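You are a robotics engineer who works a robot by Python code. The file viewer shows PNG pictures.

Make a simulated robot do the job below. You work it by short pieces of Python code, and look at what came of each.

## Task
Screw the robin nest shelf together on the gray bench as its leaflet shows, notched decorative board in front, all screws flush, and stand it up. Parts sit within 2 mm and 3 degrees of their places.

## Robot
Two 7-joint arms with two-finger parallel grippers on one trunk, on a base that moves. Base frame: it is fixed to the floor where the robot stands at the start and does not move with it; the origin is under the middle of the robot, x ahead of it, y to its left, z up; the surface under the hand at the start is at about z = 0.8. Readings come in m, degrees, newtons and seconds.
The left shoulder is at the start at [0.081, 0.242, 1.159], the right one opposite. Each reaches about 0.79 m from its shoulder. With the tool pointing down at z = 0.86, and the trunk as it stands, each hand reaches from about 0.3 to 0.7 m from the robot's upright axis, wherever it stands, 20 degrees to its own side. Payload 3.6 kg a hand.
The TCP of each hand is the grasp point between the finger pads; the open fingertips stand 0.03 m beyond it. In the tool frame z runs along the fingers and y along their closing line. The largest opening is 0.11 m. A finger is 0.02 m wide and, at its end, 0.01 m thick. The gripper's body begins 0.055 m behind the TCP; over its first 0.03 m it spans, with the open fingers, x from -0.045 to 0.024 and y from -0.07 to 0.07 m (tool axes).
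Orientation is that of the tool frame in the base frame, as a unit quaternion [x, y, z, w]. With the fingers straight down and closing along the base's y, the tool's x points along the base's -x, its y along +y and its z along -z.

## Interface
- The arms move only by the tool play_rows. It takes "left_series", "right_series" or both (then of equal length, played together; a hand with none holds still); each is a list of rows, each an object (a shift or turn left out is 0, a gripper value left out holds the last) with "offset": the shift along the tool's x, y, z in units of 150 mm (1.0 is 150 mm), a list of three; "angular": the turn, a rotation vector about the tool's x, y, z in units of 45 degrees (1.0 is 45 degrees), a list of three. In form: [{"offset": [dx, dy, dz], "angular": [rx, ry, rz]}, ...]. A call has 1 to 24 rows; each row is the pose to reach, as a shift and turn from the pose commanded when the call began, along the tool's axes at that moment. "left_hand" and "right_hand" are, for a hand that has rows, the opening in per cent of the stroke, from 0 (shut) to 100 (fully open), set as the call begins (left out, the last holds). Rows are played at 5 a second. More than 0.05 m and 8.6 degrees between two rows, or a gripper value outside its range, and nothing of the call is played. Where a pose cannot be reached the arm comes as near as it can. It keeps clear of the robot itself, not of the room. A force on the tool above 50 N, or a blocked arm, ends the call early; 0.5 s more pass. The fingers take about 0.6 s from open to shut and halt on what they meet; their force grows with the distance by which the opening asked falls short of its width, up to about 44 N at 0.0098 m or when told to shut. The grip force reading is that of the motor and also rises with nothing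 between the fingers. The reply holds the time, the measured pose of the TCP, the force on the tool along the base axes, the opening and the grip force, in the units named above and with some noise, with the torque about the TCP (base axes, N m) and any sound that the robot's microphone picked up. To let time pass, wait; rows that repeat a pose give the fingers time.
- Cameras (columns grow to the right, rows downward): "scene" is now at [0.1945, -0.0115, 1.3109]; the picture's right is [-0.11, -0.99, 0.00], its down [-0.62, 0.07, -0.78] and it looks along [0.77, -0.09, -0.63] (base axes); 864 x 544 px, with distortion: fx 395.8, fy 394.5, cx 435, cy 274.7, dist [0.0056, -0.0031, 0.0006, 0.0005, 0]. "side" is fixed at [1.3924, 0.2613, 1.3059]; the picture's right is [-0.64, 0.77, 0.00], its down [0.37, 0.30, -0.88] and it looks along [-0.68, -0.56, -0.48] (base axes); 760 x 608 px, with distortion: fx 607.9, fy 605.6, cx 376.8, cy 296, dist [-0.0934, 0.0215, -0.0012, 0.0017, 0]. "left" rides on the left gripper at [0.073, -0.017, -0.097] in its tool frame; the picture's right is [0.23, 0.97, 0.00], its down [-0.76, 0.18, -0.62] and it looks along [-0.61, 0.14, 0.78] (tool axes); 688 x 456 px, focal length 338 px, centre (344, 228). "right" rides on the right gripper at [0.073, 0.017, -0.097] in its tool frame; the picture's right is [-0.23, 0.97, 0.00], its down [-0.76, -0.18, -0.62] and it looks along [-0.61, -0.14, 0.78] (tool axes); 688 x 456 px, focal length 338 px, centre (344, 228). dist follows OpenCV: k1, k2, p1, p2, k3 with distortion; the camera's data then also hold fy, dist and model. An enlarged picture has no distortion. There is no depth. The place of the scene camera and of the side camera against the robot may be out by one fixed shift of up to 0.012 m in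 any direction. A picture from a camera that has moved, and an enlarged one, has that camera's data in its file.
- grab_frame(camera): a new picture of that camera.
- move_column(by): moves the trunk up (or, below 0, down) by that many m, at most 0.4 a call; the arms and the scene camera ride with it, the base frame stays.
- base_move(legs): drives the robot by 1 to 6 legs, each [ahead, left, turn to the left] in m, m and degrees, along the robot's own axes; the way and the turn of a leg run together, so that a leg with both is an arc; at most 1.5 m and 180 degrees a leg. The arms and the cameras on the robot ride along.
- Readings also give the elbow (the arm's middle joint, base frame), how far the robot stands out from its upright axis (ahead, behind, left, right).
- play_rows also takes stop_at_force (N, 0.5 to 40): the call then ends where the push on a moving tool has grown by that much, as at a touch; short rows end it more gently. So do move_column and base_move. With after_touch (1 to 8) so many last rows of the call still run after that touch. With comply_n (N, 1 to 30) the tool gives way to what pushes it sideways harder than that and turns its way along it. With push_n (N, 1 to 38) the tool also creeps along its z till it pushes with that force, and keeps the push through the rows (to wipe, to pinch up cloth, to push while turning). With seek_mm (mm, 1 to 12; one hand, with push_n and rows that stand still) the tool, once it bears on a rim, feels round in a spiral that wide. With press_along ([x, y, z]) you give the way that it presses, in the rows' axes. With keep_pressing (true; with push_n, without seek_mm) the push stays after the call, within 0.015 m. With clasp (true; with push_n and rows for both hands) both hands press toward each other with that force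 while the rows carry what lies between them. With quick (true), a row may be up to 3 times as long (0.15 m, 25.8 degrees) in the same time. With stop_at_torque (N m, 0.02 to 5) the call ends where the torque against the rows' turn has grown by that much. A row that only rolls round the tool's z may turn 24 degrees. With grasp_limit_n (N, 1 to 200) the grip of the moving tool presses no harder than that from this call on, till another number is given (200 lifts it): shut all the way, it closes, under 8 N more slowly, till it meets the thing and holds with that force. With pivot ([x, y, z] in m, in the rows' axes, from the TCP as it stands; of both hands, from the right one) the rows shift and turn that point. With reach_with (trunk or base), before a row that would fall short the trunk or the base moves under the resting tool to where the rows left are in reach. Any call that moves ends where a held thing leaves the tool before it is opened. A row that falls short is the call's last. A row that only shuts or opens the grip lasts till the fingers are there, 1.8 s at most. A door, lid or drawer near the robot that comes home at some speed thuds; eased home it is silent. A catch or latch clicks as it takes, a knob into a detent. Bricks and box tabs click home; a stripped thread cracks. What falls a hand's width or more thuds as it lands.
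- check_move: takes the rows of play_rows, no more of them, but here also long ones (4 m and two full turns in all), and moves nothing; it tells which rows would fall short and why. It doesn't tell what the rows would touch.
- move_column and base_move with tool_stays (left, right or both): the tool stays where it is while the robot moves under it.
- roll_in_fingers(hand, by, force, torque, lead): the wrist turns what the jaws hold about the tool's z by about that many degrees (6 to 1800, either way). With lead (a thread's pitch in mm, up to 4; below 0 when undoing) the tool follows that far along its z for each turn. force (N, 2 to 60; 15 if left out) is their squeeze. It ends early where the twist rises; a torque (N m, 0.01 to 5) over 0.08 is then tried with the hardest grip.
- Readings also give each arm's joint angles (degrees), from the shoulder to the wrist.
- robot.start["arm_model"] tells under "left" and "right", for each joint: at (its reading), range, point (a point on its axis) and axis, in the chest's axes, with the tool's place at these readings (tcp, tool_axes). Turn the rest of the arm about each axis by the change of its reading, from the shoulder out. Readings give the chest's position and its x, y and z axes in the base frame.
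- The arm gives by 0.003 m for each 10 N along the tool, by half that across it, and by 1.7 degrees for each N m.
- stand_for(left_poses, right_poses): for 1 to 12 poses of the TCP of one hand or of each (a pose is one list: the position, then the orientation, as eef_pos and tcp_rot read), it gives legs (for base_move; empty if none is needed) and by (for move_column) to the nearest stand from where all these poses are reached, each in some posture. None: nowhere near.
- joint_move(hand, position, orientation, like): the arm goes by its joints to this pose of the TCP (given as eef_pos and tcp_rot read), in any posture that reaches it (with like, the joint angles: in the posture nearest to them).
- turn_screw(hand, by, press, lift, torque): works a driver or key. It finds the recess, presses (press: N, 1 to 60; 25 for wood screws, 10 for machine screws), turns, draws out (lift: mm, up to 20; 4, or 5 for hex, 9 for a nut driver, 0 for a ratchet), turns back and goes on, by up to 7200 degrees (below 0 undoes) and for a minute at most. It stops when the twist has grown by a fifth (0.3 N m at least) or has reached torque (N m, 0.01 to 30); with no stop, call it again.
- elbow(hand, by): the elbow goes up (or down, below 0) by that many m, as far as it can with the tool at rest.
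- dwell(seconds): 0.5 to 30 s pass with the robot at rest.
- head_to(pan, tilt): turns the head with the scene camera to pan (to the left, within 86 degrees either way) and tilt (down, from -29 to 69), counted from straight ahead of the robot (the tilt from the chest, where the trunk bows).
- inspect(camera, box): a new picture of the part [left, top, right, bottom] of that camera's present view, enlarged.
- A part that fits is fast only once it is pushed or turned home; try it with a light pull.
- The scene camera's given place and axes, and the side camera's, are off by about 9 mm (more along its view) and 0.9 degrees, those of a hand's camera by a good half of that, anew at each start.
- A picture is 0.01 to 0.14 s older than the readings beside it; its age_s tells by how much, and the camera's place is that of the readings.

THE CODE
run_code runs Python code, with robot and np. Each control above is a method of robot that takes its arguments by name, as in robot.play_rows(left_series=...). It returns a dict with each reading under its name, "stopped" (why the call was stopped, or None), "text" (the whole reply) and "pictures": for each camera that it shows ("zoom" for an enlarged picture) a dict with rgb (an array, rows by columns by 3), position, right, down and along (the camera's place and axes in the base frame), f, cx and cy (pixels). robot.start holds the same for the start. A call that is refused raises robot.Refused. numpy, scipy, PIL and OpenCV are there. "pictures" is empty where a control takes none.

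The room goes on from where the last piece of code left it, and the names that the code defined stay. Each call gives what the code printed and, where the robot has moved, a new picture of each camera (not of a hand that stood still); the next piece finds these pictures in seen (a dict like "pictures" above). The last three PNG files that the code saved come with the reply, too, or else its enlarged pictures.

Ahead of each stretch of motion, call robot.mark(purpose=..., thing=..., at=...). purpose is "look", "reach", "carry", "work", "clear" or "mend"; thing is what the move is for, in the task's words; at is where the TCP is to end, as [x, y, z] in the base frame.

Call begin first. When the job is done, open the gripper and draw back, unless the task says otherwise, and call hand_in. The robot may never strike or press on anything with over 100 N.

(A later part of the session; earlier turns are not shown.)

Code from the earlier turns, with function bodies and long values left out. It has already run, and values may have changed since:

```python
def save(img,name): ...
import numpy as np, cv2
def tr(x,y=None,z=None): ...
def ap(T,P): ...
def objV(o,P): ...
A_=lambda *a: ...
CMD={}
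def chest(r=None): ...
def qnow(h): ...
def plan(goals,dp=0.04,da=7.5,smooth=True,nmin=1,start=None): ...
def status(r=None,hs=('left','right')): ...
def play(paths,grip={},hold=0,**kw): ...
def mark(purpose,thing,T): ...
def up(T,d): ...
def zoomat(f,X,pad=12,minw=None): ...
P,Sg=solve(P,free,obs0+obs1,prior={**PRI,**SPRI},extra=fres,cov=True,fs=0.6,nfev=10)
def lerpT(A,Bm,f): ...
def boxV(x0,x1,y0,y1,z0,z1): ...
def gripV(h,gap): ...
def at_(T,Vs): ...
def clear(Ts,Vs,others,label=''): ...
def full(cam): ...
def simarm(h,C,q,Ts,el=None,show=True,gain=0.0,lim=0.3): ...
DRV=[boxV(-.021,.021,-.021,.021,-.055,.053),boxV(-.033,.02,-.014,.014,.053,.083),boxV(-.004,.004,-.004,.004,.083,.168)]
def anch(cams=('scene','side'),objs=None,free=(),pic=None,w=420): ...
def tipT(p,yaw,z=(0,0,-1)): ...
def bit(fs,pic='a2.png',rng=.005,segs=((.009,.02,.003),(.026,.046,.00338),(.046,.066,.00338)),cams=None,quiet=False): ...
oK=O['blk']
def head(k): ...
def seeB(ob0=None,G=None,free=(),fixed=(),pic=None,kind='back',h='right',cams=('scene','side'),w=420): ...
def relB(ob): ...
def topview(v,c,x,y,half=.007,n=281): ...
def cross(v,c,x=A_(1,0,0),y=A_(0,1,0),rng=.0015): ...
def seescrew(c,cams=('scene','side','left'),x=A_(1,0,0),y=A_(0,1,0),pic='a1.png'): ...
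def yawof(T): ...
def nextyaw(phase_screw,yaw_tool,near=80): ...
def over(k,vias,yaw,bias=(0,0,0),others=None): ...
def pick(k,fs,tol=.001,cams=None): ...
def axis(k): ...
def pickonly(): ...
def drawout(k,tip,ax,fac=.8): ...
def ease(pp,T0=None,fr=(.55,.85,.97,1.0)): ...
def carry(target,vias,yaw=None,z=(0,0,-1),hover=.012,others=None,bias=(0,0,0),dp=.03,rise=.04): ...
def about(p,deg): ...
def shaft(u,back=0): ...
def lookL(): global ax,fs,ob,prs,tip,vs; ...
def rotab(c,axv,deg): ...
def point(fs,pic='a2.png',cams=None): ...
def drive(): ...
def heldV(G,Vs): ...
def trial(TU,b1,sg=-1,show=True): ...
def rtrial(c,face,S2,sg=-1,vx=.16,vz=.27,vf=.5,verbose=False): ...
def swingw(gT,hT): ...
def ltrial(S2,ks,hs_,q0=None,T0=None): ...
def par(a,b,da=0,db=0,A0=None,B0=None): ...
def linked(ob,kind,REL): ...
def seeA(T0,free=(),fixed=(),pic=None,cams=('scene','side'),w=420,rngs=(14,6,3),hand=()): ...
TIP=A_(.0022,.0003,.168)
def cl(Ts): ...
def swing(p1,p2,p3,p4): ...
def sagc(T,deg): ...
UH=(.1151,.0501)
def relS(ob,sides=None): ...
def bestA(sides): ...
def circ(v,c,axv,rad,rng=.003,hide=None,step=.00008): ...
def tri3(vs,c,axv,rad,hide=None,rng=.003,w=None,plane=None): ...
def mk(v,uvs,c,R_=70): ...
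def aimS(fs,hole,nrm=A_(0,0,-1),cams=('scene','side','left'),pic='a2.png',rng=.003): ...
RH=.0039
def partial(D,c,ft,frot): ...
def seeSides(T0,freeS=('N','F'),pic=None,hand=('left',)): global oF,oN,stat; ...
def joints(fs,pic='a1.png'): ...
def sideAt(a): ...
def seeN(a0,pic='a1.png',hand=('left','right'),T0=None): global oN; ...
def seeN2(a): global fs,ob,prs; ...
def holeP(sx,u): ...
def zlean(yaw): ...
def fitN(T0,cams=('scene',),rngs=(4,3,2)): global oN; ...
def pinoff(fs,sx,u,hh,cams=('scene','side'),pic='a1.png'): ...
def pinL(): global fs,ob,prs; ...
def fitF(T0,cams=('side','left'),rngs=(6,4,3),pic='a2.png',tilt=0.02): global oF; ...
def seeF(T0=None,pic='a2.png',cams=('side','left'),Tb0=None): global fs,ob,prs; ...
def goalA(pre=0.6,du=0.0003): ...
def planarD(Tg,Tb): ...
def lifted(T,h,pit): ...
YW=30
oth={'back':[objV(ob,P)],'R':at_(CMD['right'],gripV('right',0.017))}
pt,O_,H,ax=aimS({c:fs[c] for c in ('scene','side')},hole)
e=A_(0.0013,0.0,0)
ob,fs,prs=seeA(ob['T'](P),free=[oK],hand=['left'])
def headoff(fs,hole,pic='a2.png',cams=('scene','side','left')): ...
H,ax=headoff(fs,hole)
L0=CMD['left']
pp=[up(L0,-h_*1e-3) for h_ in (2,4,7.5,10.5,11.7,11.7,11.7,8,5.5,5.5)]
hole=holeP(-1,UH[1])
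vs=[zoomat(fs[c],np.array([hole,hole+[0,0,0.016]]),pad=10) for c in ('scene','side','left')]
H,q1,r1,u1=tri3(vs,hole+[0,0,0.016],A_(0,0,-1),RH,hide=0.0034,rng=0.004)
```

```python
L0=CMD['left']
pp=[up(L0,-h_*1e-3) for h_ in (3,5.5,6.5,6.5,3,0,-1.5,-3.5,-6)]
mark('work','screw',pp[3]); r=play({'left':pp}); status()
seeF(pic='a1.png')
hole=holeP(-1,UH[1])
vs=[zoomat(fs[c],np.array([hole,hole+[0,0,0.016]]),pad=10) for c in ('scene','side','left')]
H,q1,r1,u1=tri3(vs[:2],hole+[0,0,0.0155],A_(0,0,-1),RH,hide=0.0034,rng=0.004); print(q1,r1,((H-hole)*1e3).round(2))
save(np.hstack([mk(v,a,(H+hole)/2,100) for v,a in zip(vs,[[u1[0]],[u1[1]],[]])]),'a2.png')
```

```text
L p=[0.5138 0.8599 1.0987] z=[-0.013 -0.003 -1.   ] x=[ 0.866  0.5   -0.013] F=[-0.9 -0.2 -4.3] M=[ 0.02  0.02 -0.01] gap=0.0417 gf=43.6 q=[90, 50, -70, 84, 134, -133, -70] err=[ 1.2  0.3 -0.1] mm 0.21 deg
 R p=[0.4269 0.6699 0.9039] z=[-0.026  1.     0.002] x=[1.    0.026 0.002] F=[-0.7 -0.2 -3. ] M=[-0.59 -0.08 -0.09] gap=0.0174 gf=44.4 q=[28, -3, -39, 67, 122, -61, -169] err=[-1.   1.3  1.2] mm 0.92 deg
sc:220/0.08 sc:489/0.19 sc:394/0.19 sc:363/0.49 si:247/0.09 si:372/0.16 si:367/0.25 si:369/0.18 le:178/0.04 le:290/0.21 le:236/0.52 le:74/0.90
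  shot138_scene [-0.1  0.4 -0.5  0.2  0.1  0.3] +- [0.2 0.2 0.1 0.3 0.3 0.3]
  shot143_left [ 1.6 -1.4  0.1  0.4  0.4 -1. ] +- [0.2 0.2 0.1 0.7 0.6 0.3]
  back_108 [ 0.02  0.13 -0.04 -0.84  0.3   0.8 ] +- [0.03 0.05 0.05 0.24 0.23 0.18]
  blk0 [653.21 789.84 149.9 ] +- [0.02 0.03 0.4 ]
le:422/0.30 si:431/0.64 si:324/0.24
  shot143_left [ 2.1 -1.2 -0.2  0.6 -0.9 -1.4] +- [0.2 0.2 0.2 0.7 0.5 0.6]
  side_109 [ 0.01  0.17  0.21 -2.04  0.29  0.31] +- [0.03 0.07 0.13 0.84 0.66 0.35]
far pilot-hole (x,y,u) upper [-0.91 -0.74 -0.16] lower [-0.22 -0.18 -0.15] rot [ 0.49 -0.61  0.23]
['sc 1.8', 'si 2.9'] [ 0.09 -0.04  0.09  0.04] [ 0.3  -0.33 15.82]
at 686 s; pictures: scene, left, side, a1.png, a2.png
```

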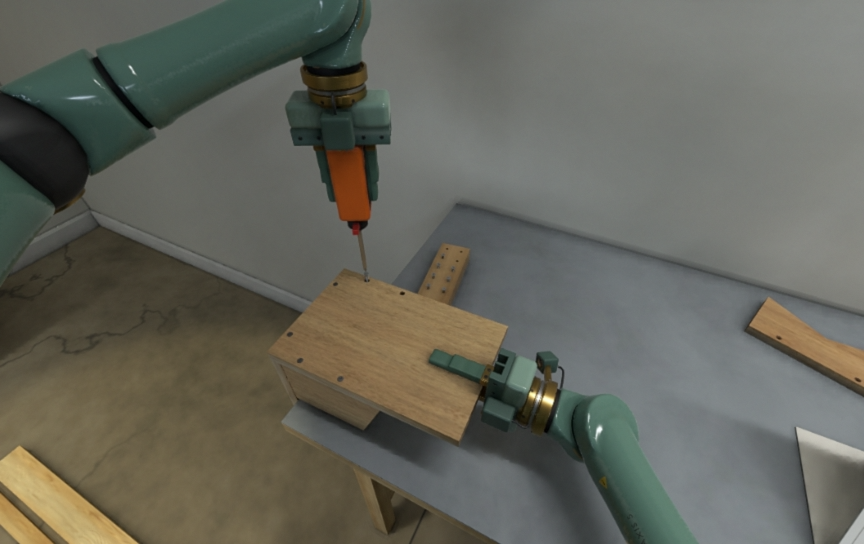

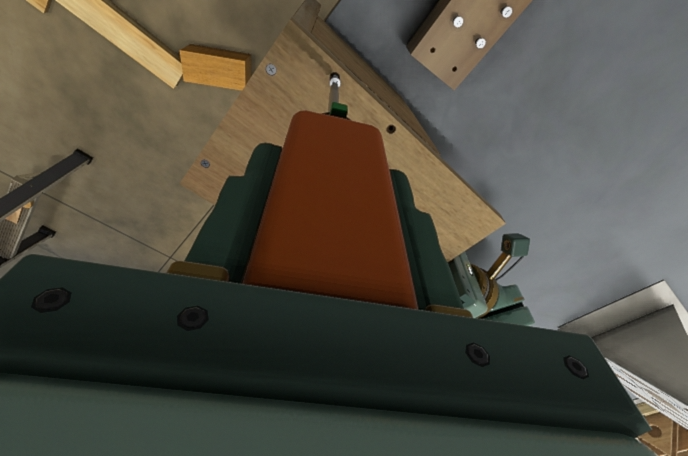

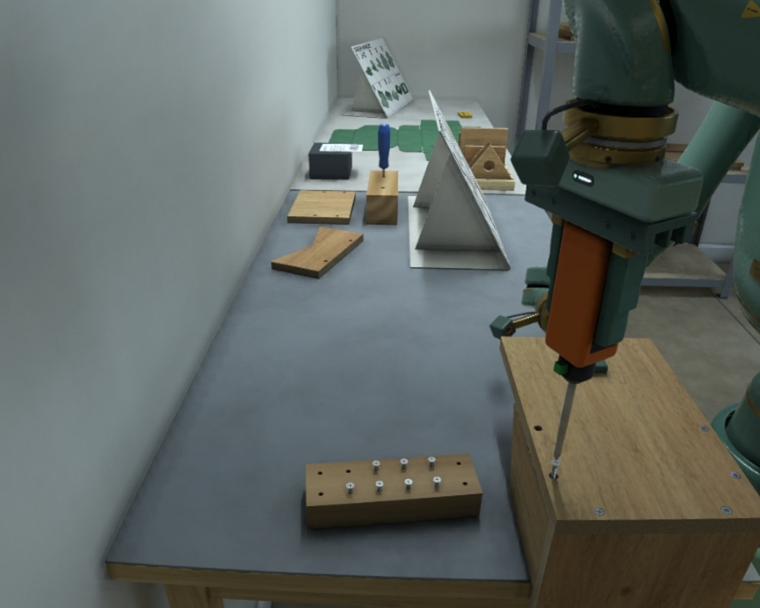

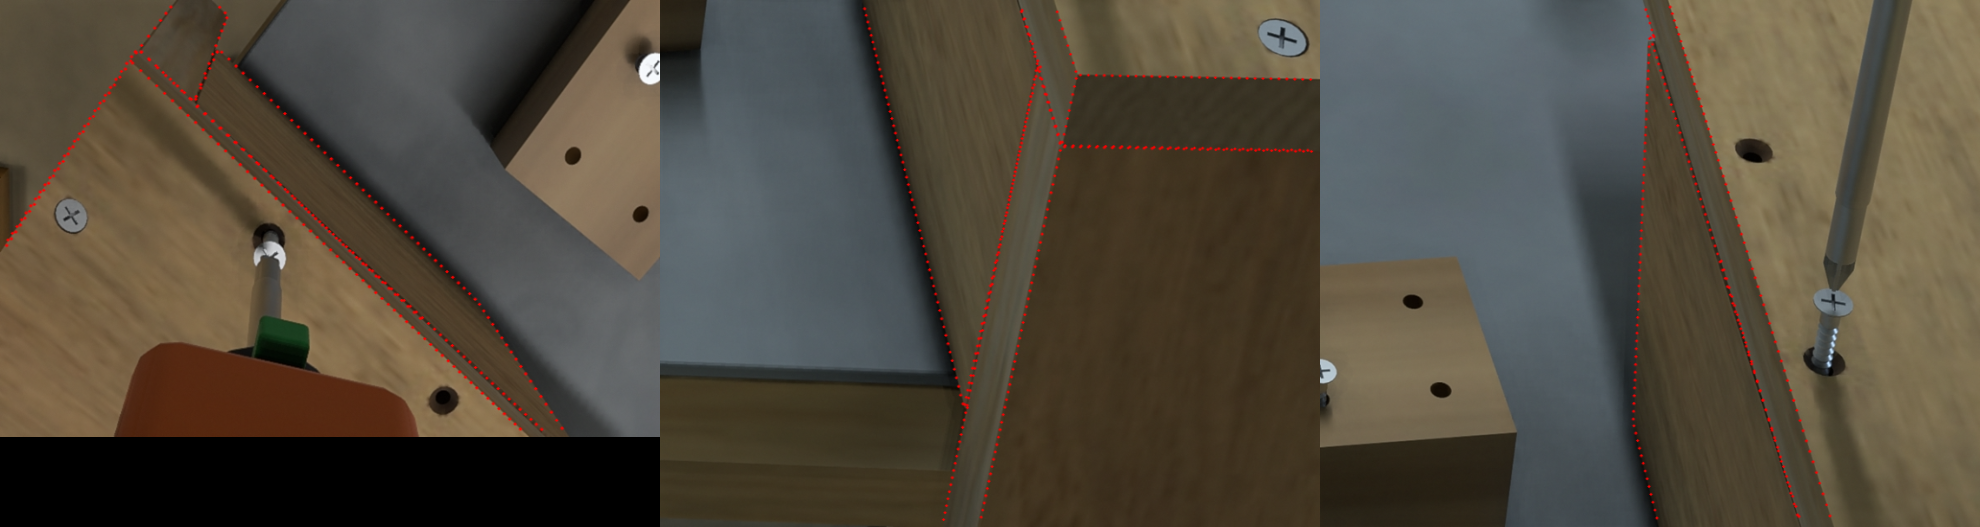

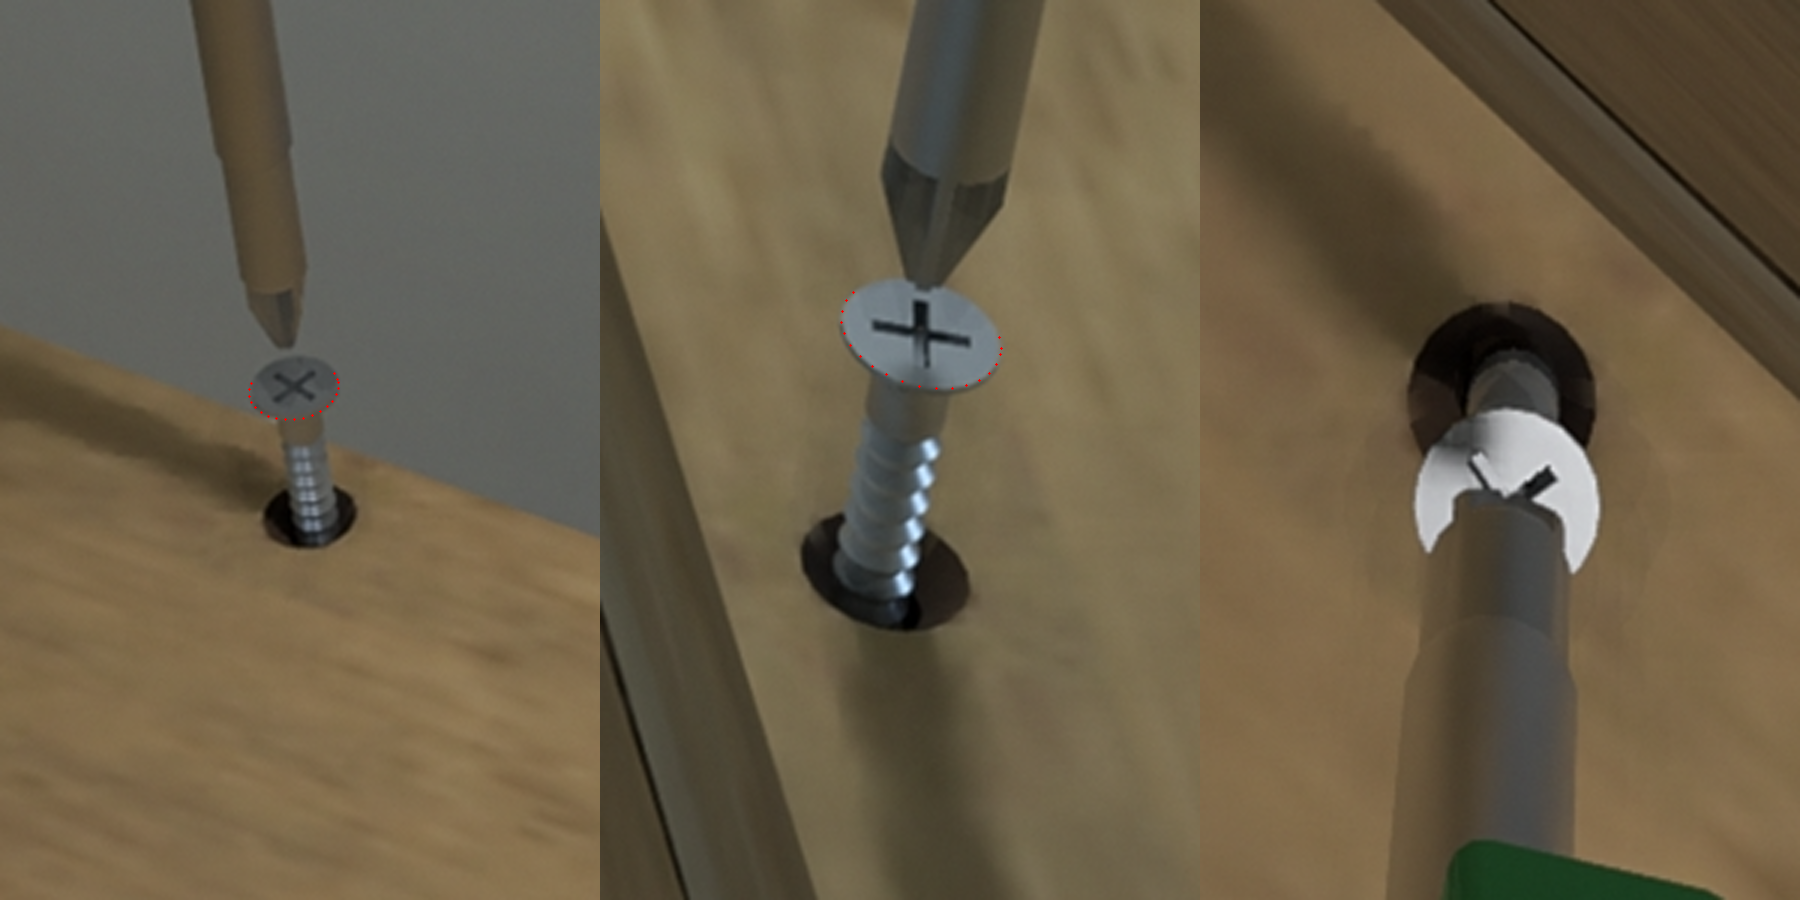

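```python
L0=CMD['left']; t0_=ap(L0,TIP)
k=(1,0)
g=tipT(head(k)+[0.0008,-0.0008,0.0058],30,zlean(30))
w=[up(L0,0.008),tipT(A_(0.55,0.825,0.94),30,zlean(30)),tipT(A_(head(k)[0]-0.008,head(k)[1]+0.006,0.915),30,zlean(30)),up(g,0.03),g]
pp=ease(plan({'left':w},dp=0.03)['left'])
simarm('left',chest(),qnow('left'),pp)
clear(pp,gripV('left',0.042)+DRV,{'back':[objV(ob,P)],'pin':[boxV(0.506,0.515,0.855,0.864,0.91,0.927)]})
mark('reach','screw',g); play({'left':pp}); status()
seeF(pic=None)
tip,ax,vs=bit({c:fs[c] for c in ('scene','side')},pic='a1.png'); print('to head',((head(k)-tip)*1e3).round(2))
```

```text
L err 0.000 end [86, 22, -71, 50, 113, -117, -88] min [86, 22, -73, 50, 113, -133, -88] max [94, 45, -71, 79, 134, -117, -71] elbow [0.34 0.85 1.19] wrist [0.61 0.77 1.2 ]
clear  10 {'back': '29@0', 'pin': '17@0'}
 L p=[0.6115 0.7655 1.016 ] z=[-0.013 -0.003 -1.   ] x=[ 0.866  0.5   -0.013] F=[-0.1  0.1 -4.4] M=[-0.02 -0.04  0.  ] gap=0.0417 gf=43.1 q=[85, 22, -68, 50, 112, -120, -87] err=[-0.2 -1.4  1.1] mm 0.21 deg
 R p=[0.427  0.6697 0.9038] z=[-0.026  1.     0.002] x=[1.    0.026 0.002] F=[ 0.4 -1.3 -2.5] M=[-0.62 -0.04  0.  ] gap=0.0174 gf=44.0 q=[28, -3, -39, 67, 122, -61, -169] err=[-0.9  1.1  1.1] mm 0.92 deg
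sc:206/0.09 sc:484/0.19 sc:395/0.15 sc:360/0.45 si:245/0.09 si:390/0.16 si:344/0.23 si:353/0.19 le:109/0.12 le:132/0.15 le:214/0.22 le:31/0.04
  shot144_scene [ 0.   0.5 -0.4  0.3  0.   0.3] +- [0.2 0.3 0.1 0.3 0.3 0.3]
  shot145_left [ 0.2 -1.9  0.2  1.6  0.4  1.1] +- [0.2 0.1 0.1 0.5 0.7 0.3]
  back_110 [ 0.13 -0.15 -0.03  0.73  0.44 -0.41] +- [0.03 0.05 0.05 0.24 0.23 0.18]
  blk0 [653.2  789.83 149.4 ] +- [0.02 0.04 0.42]
le:355/0.23 si:334/0.81 si:322/0.30
  shot145_left [ 0.  -1.8 -0.   1.4  1.   2. ] +- [0.4 0.2 0.1 0.6 1.1 0.8]
  side_111 [ 0.14 -0.35  0.19  0.92  2.33 -1.15] +- [0.04 0.05 0.12 0.86 0.76 0.54]
far pilot-hole (x,y,u) upper [-0.98 -0.94  0.06] lower [-0.34 -0.4   0.07] rot [ 0.48 -0.57  0.12]
  bit scene [np.float64(1.5), np.float64(1.5), np.float64(1.5)] q 2.8 [-0.41  0.91  0.  ]
  bit side [np.float64(-1.0), np.float64(-1.4), np.float64(-1.74)] q 3.1 [ 1.   -0.07 -0.01]
  tip [0.6106 0.767  0.848 ] vs cmd [-1.07  0.41  1.09] axis [ 0.002  0.002 -1.   ]
to head [ 0.25  0.41 -6.89]
at 688 s; pictures: scene, left, side, a1.png
```

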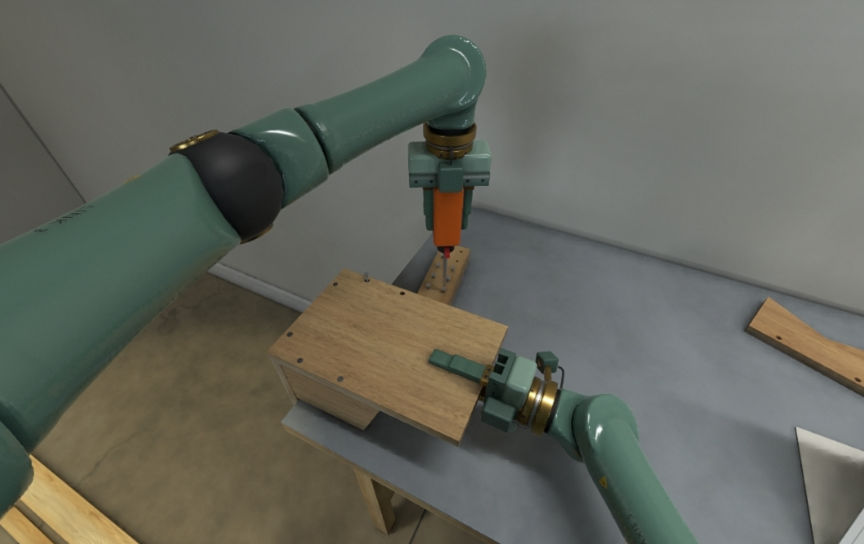

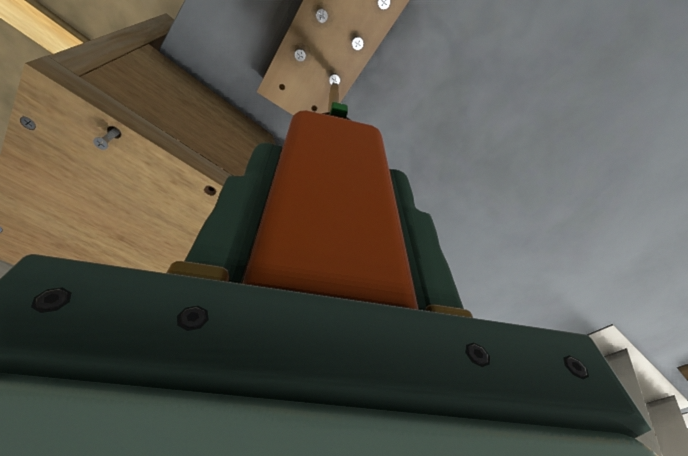

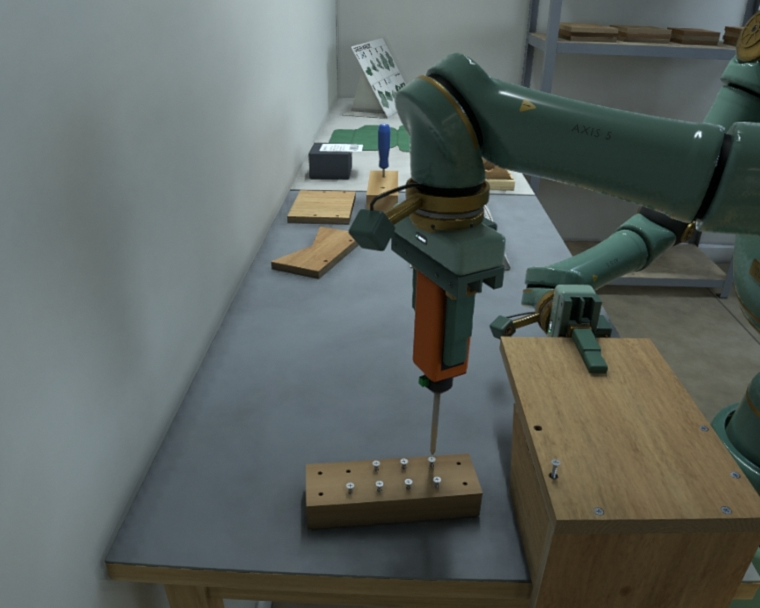

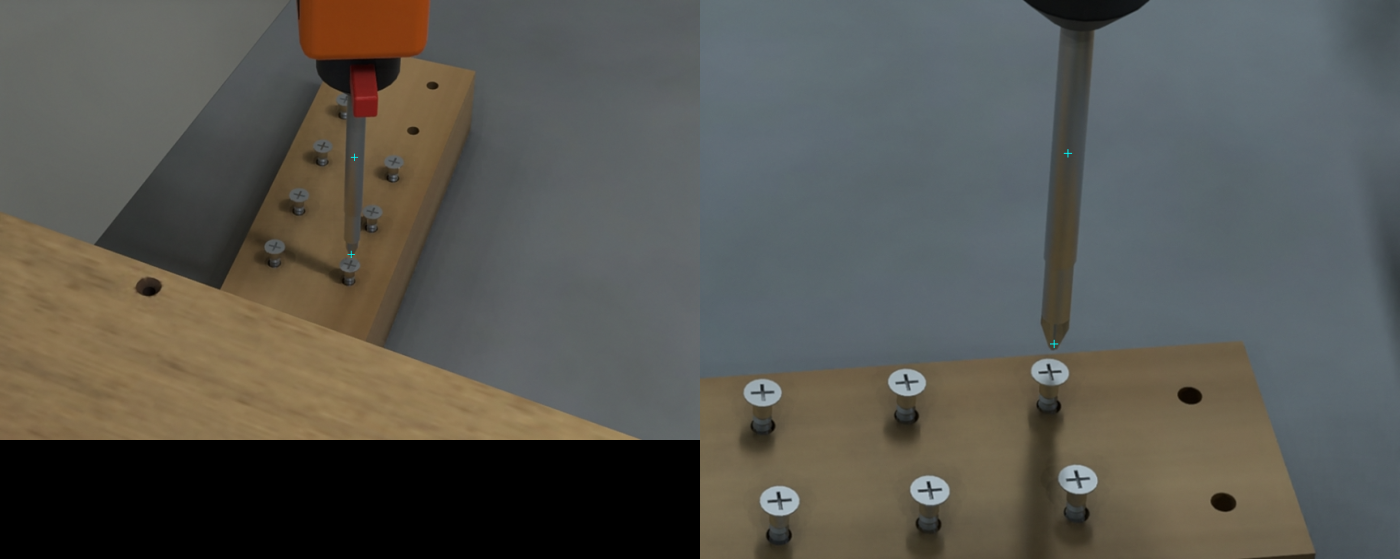

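```python
pickonly()
ob,fs,prs=seeA(ob['T'](P),free=[oK])
pt,tip,ax,vs=point({c:fs[c] for c in ('scene','side')},pic='a1.png'); print('axis err',((axis(k)-(tip+0.028*ax))*1e3).round(2))
```

```text
STOPPED: the bit has found no recess
  > turned: 0.0
took 81.7 s, turned 0.0
 L p=[0.6171 0.7709 1.0091] z=[-0.037 -0.019 -0.999] x=[ 0.865  0.5   -0.041] F=[ 0.8  0.  -3.5] M=[ 0.01 -0.02 -0.01] gap=0.0417 gf=43.8 q=[84, 19, -64, 44, 109, -121, -90] err=[0. 0. 0.] mm 0.00 deg
sc:205/0.07 sc:479/0.19 sc:396/0.18 sc:358/0.45 si:246/0.08 si:391/0.16 si:374/0.21 si:380/0.16
  shot146_scene [ 0.   0.5 -0.4  0.4  0.1  0.4] +- [0.2 0.3 0.1 0.4 0.3 0.3]
  back_112 [-0.89 -0.05  0.06  0.4  -0.6  -3.43] +- [0.03 0.05 0.05 0.24 0.23 0.18]
  blk0 [653.16 790.2  142.2 ] +- [0.02 0.04 0.49]
  tip [0.6114 0.7697 0.8412] vs cmd [-1.63  1.16  0.04] axis [-0.025 -0.012 -1.   ]
  screw ['scene 0.20 q1.1', 'side 1.98 q1.4']
axis err [ 0.08 -1.2  27.9 ]
at 770 s; pictures: scene, left, side, a1.png
```

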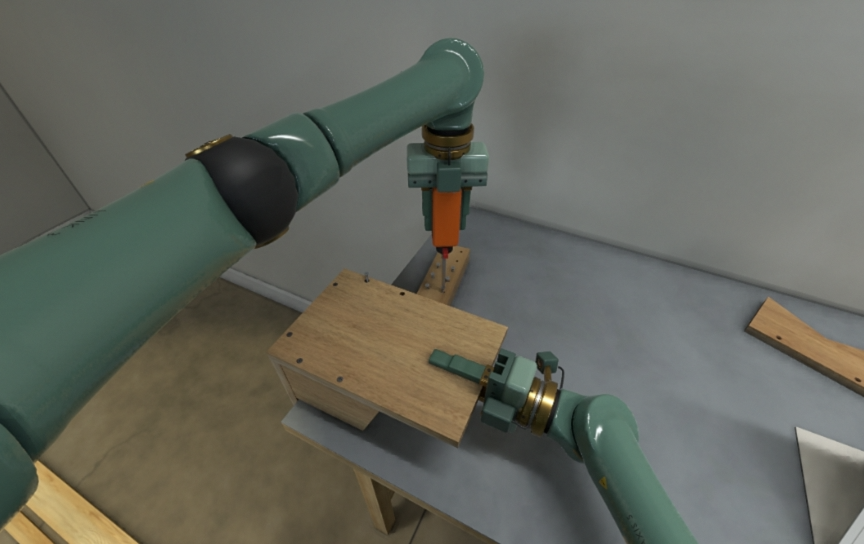

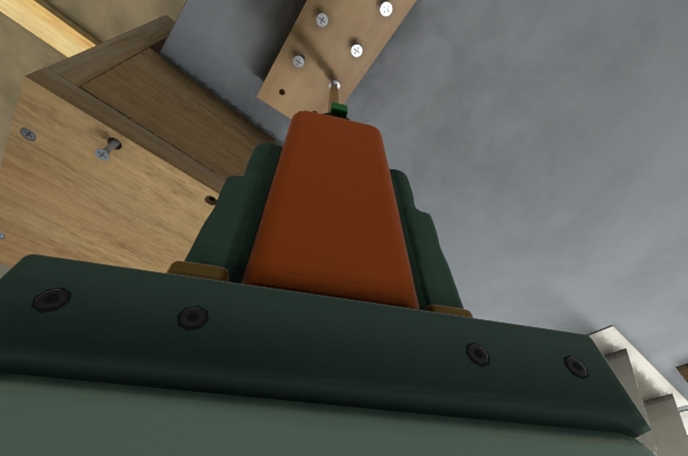

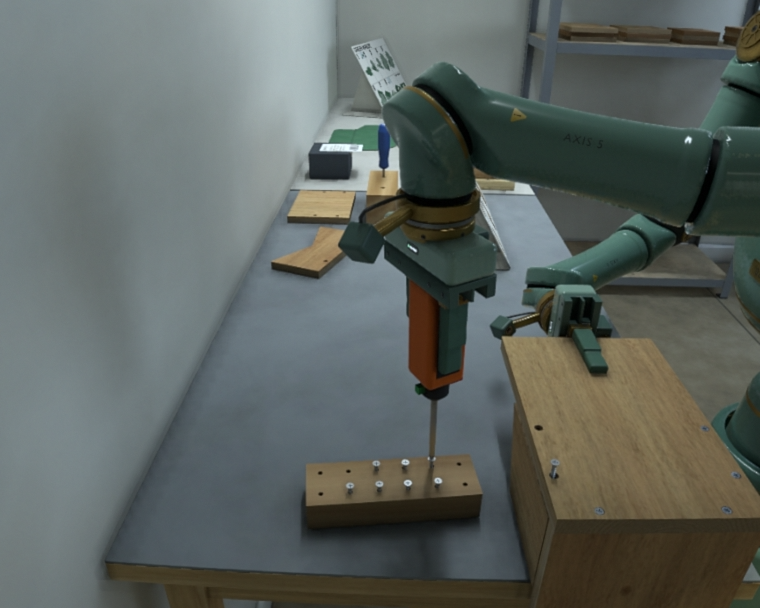

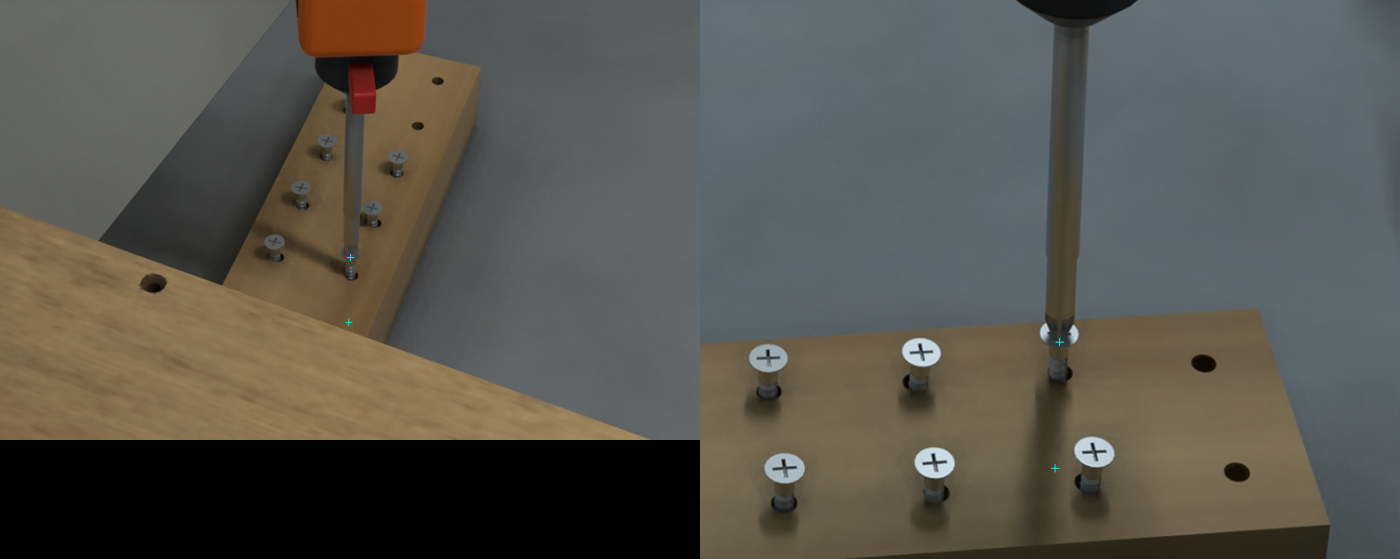

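```python
fs['left']=full('left')
vs=[zoomat(fs[c],np.array([head(k),head(k)+[0,0,0.004]]),pad=10) for c in ('scene','side','left')]
H,q1,r1,u1=tri3(vs,tip+[0,0,0.002],A_(0,0,-1),RH,hide=0.0034,rng=0.003); print(q1,r1,'head vs rest',((H-head(k))*1e3).round(2),'vs axis',((H-axis(k))*1e3).round(2))
save(np.hstack([mk(v,[a],H,70) for v,a in zip(vs,u1)]),'a2.png')
```

```text
['sc 1.7', 'si 3.5', 'le 4.0'] [-0.14  0.05  0.07 -0.09 -0.36  0.27] head vs rest [0.83 1.8  2.74] vs axis [0.83 1.8  2.74]
at 770 s; pictures: a2.png
```

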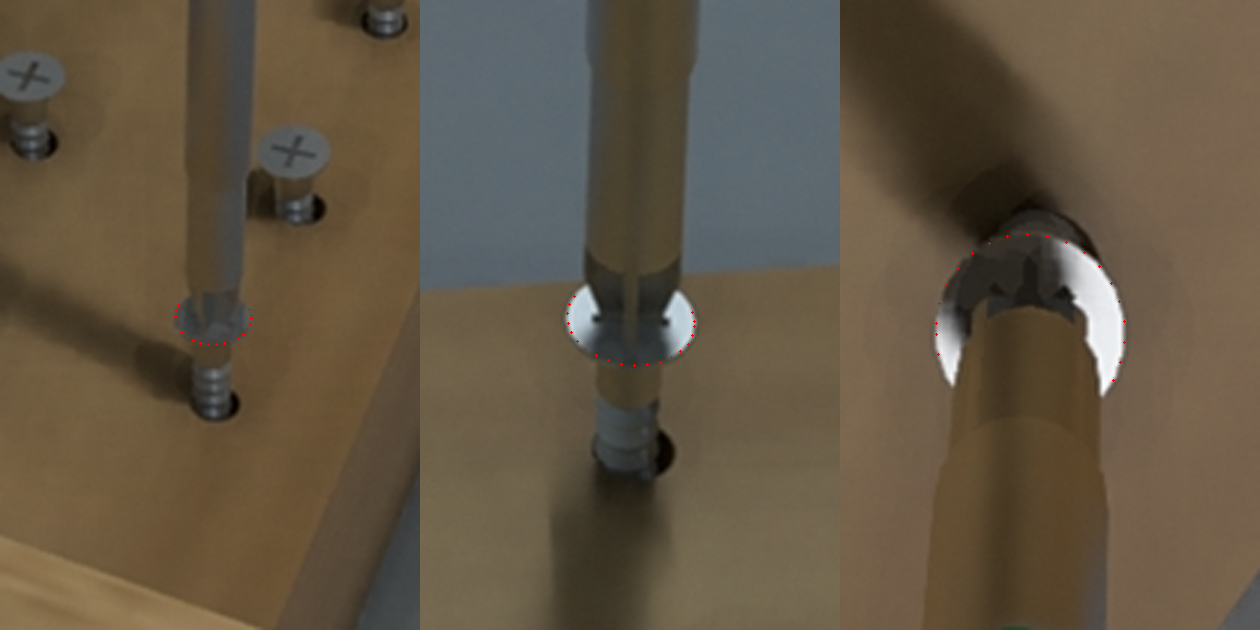

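```python
L0=CMD['left']; tm=ap(L0,TIP)
Tup=tipT(tm+A_(-0.0006,-0.0014,0),yawof(L0),zlean(yawof(L0)))
pp=[up(lerpT(L0,Tup,f),h_*1e-3) for f,h_ in ((0.25,0),(0.5,0.5),(0.75,1),(1,2),(1,4),(1,7),(1,10),(1,13),(1,16),(1,19),(1,22),(1,25),(1,28),(1,33),(1,40),(1,48))]
mark('carry','screw',pp[-1]); play({'left':pp}); status()
seeF(pic='a2.png')
pt,tip,ax,vs=point({c:fs[c] for c in ('scene','side')},pic='a1.png')
H=pinoff(fs,-1,UH[1],0.016,cams=('scene','side','left'),pic=None)
```

```text
L p=[0.6126 0.7687 1.0568] z=[-0.014 -0.005 -1.   ] x=[ 0.866  0.5   -0.015] F=[ 0.2 -0.  -3.8] M=[-0.04  0.01 -0.02] gap=0.0417 gf=44.0 q=[88, 21, -64, 49, 115, -128, -82] err=[ 0.2  1.2 -0.4] mm 0.19 deg
 R p=[0.4266 0.6697 0.9038] z=[-0.026  1.     0.002] x=[1.    0.026 0.002] F=[ 0.6 -0.5 -2.3] M=[-0.62 -0.09 -0.06] gap=0.0174 gf=44.1 q=[28, -3, -39, 67, 122, -61, -169] err=[-1.3  1.1  1.1] mm 0.92 deg
sc:219/0.08 sc:479/0.18 sc:396/0.19 sc:359/0.48 si:245/0.07 si:394/0.17 si:373/0.19 si:376/0.17 le:130/0.17 le:181/0.16 le:235/0.21 le:85/0.09
  shot146_scene [ 0.2  0.7 -0.4  0.6 -0.1  0.2] +- [0.2 0.3 0.1 0.3 0.3 0.3]
  shot148_left [-0.7 -0.1 -1.7  2.   0.7 -0.1] +- [0.2 0.2 0.2 0.5 0.6 0.3]
  back_113 [-0.13 -0.13 -0.08 -0.33  0.3  -0.71] +- [0.03 0.05 0.05 0.24 0.23 0.17]
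  blk0 [653.16 790.22 142.06] +- [0.02 0.04 0.4 ]
le:363/0.53 si:411/0.71 si:313/0.19
  shot148_left [ 0.2 -0.2 -1.3  1.8 -2.4 -0.7] +- [0.4 0.2 0.1 0.5 1.  0.8]
  side_114 [-0.35  0.05 -0.1   1.12  0.29  2.84] +- [0.02 0.04 0.1  0.79 0.64 0.29]
far pilot-hole (x,y,u) upper [-1.64 -0.79 -0.45] lower [-0.53 -0.32 -0.43] rot [ 0.41 -0.97  0.09]
  tip [0.6115 0.7676 0.8888] vs cmd [-0.89  0.39 -0.35] axis [-0.003  0.003 -1.   ]
  screw ['scene 0.00 q1.5', 'side -0.06 q2.9']
head ['sc 1.7', 'si 2.8', 'le 2.9'] [ 0.01 -0.02  0.01  0.02 -0.04 -0.01] vs hole [ 1.13 -0.24 15.69]
at 774 s; pictures: scene, left, side, a2.png, a1.png
```

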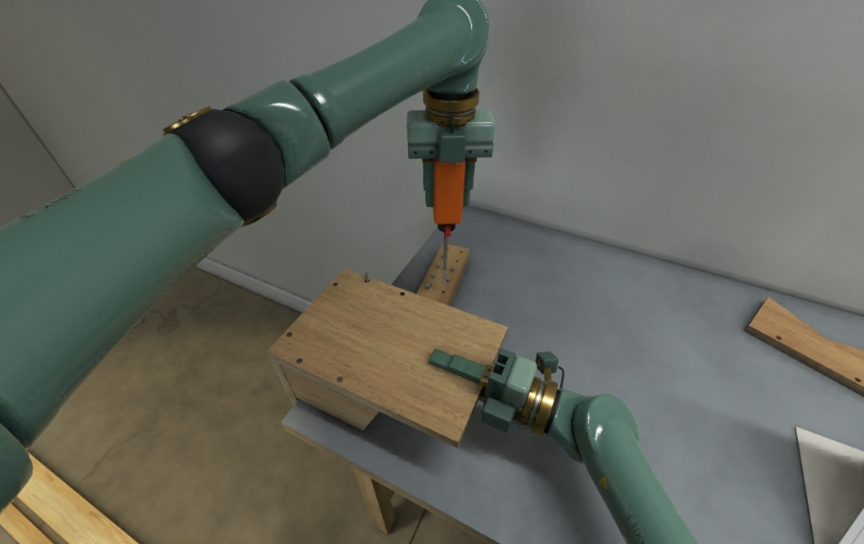

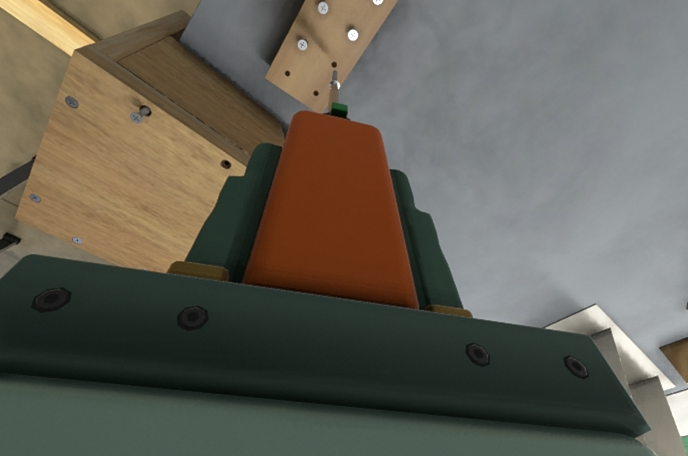

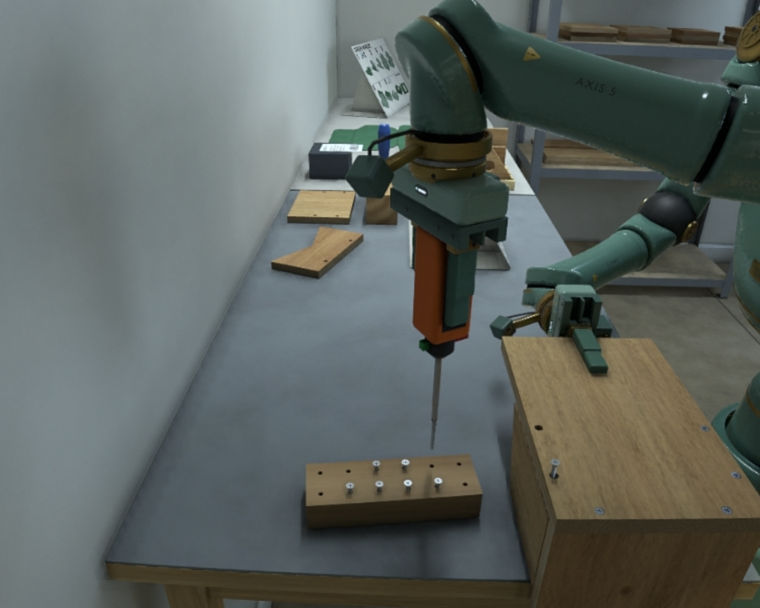

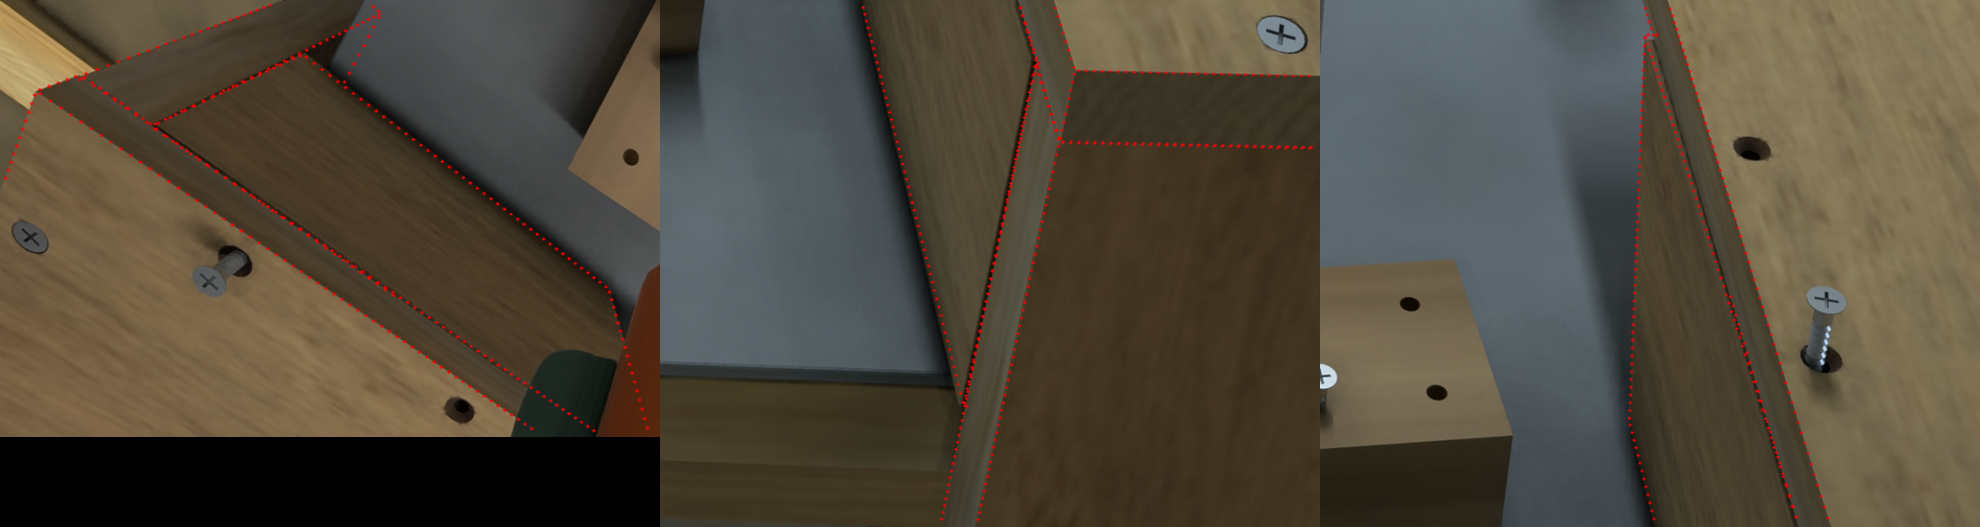

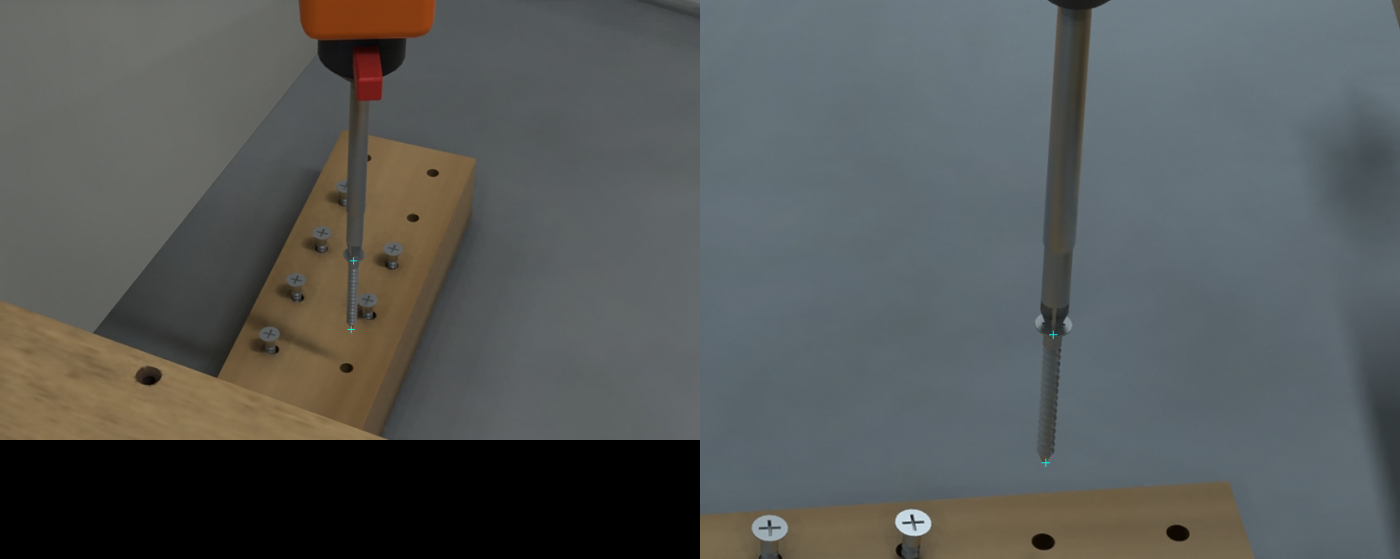

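```python
Tb=ob['T'](P); c_=ap(Tb,A_(-0.0838,0,UH[1]))
D=tr(0.0005,0.0004,0)@about(c_,0.85)
R0=CMD['right'].copy()
pr=[lifted(R0,0.0015,0.5),lifted(R0,0.0028,0.9)]+[lifted(partial(D,c_,f,f)@R0,0.0028,0.9) for f in (0.5,1,1)]
Rdown=D@R0
simarm('right',chest(),qnow('right'),pr)
mark('mend','back board',Rdown); play({'right':pr}); status()
seeF(Tb0=up(D@Tb,0.003),pic='a2.png')
H=pinoff(fs,-1,UH[1],0.013,cams=('scene','side','left'),pic='a1.png')
```

```text
R err 0.000 end [25, -11, -23, 64, 111, -76, -163] min [25, -11, -34, 64, 111, -76, -166] max [27, -5, -23, 66, 117, -66, -163] elbow [0.19 0.34 0.95] wrist [0.44 0.48 0.9 ]
 L p=[0.613  0.7689 1.0568] z=[-0.013 -0.003 -1.   ] x=[ 0.867  0.499 -0.013] F=[ 0.5  0.2 -2.4] M=[-0.   -0.02 -0.02] gap=0.0417 gf=44.1 q=[88, 21, -64, 50, 115, -128, -82] err=[ 0.6  1.4 -0.4] mm 0.24 deg
 R p=[0.4308 0.6689 0.9044] z=[-0.04   0.999  0.007] x=[ 0.999  0.04  -0.002] F=[ 0.3 -0.3 -7.1] M=[-0.98 -0.08  0.02] gap=0.0174 gf=43.5 q=[29, -3, -38, 66, 123, -63, -169] err=[-0.4  1.1 -1.1] mm 0.43 deg
sc:220/0.09 sc:491/0.18 sc:400/0.15 sc:362/0.39 si:247/0.09 si:396/0.15 si:376/0.24 si:377/0.17 le:128/0.15 le:182/0.18 le:237/0.26 le:83/0.07
  shot149_scene [ 0.4  0.6 -0.4  0.4 -0.4  0.4] +- [0.2 0.2 0.1 0.3 0.3 0.3]
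  shot150_left [-0.7 -0.  -1.8  2.3  0.7 -0.2] +- [0.2 0.2 0.1 0.5 0.6 0.3]
  back_115 [ 0.13  0.12 -1.06  2.81  3.1  -0.09] +- [0.03 0.04 0.05 0.23 0.21 0.17]
  blk0 [653.15 790.21 142.  ] +- [0.02 0.04 0.4 ]
le:370/0.34 si:393/0.81 si:353/0.19
  shot150_left [-0.3 -0.2 -1.3  1.8 -1.6  0.8] +- [0.4 0.2 0.1 0.5 1.1 0.8]
  side_116 [-0.11  0.28  0.24  2.29 -0.49  2.17] +- [0.02 0.04 0.1  0.73 0.69 0.28]
far pilot-hole (x,y,u) upper [ 0.01  0.79 -0.08] lower [ 0.3   1.3  -0.08] rot [ 0.45 -0.25  0.3 ]
head ['sc 1.6', 'si 2.8', 'le 2.7'] [-0.01 -0.01 -0.01  0.01 -0.04 -0.01] vs hole [ 0.77 -0.69 13.77]
at 775 s; pictures: scene, right, side, a2.png, a1.png
```

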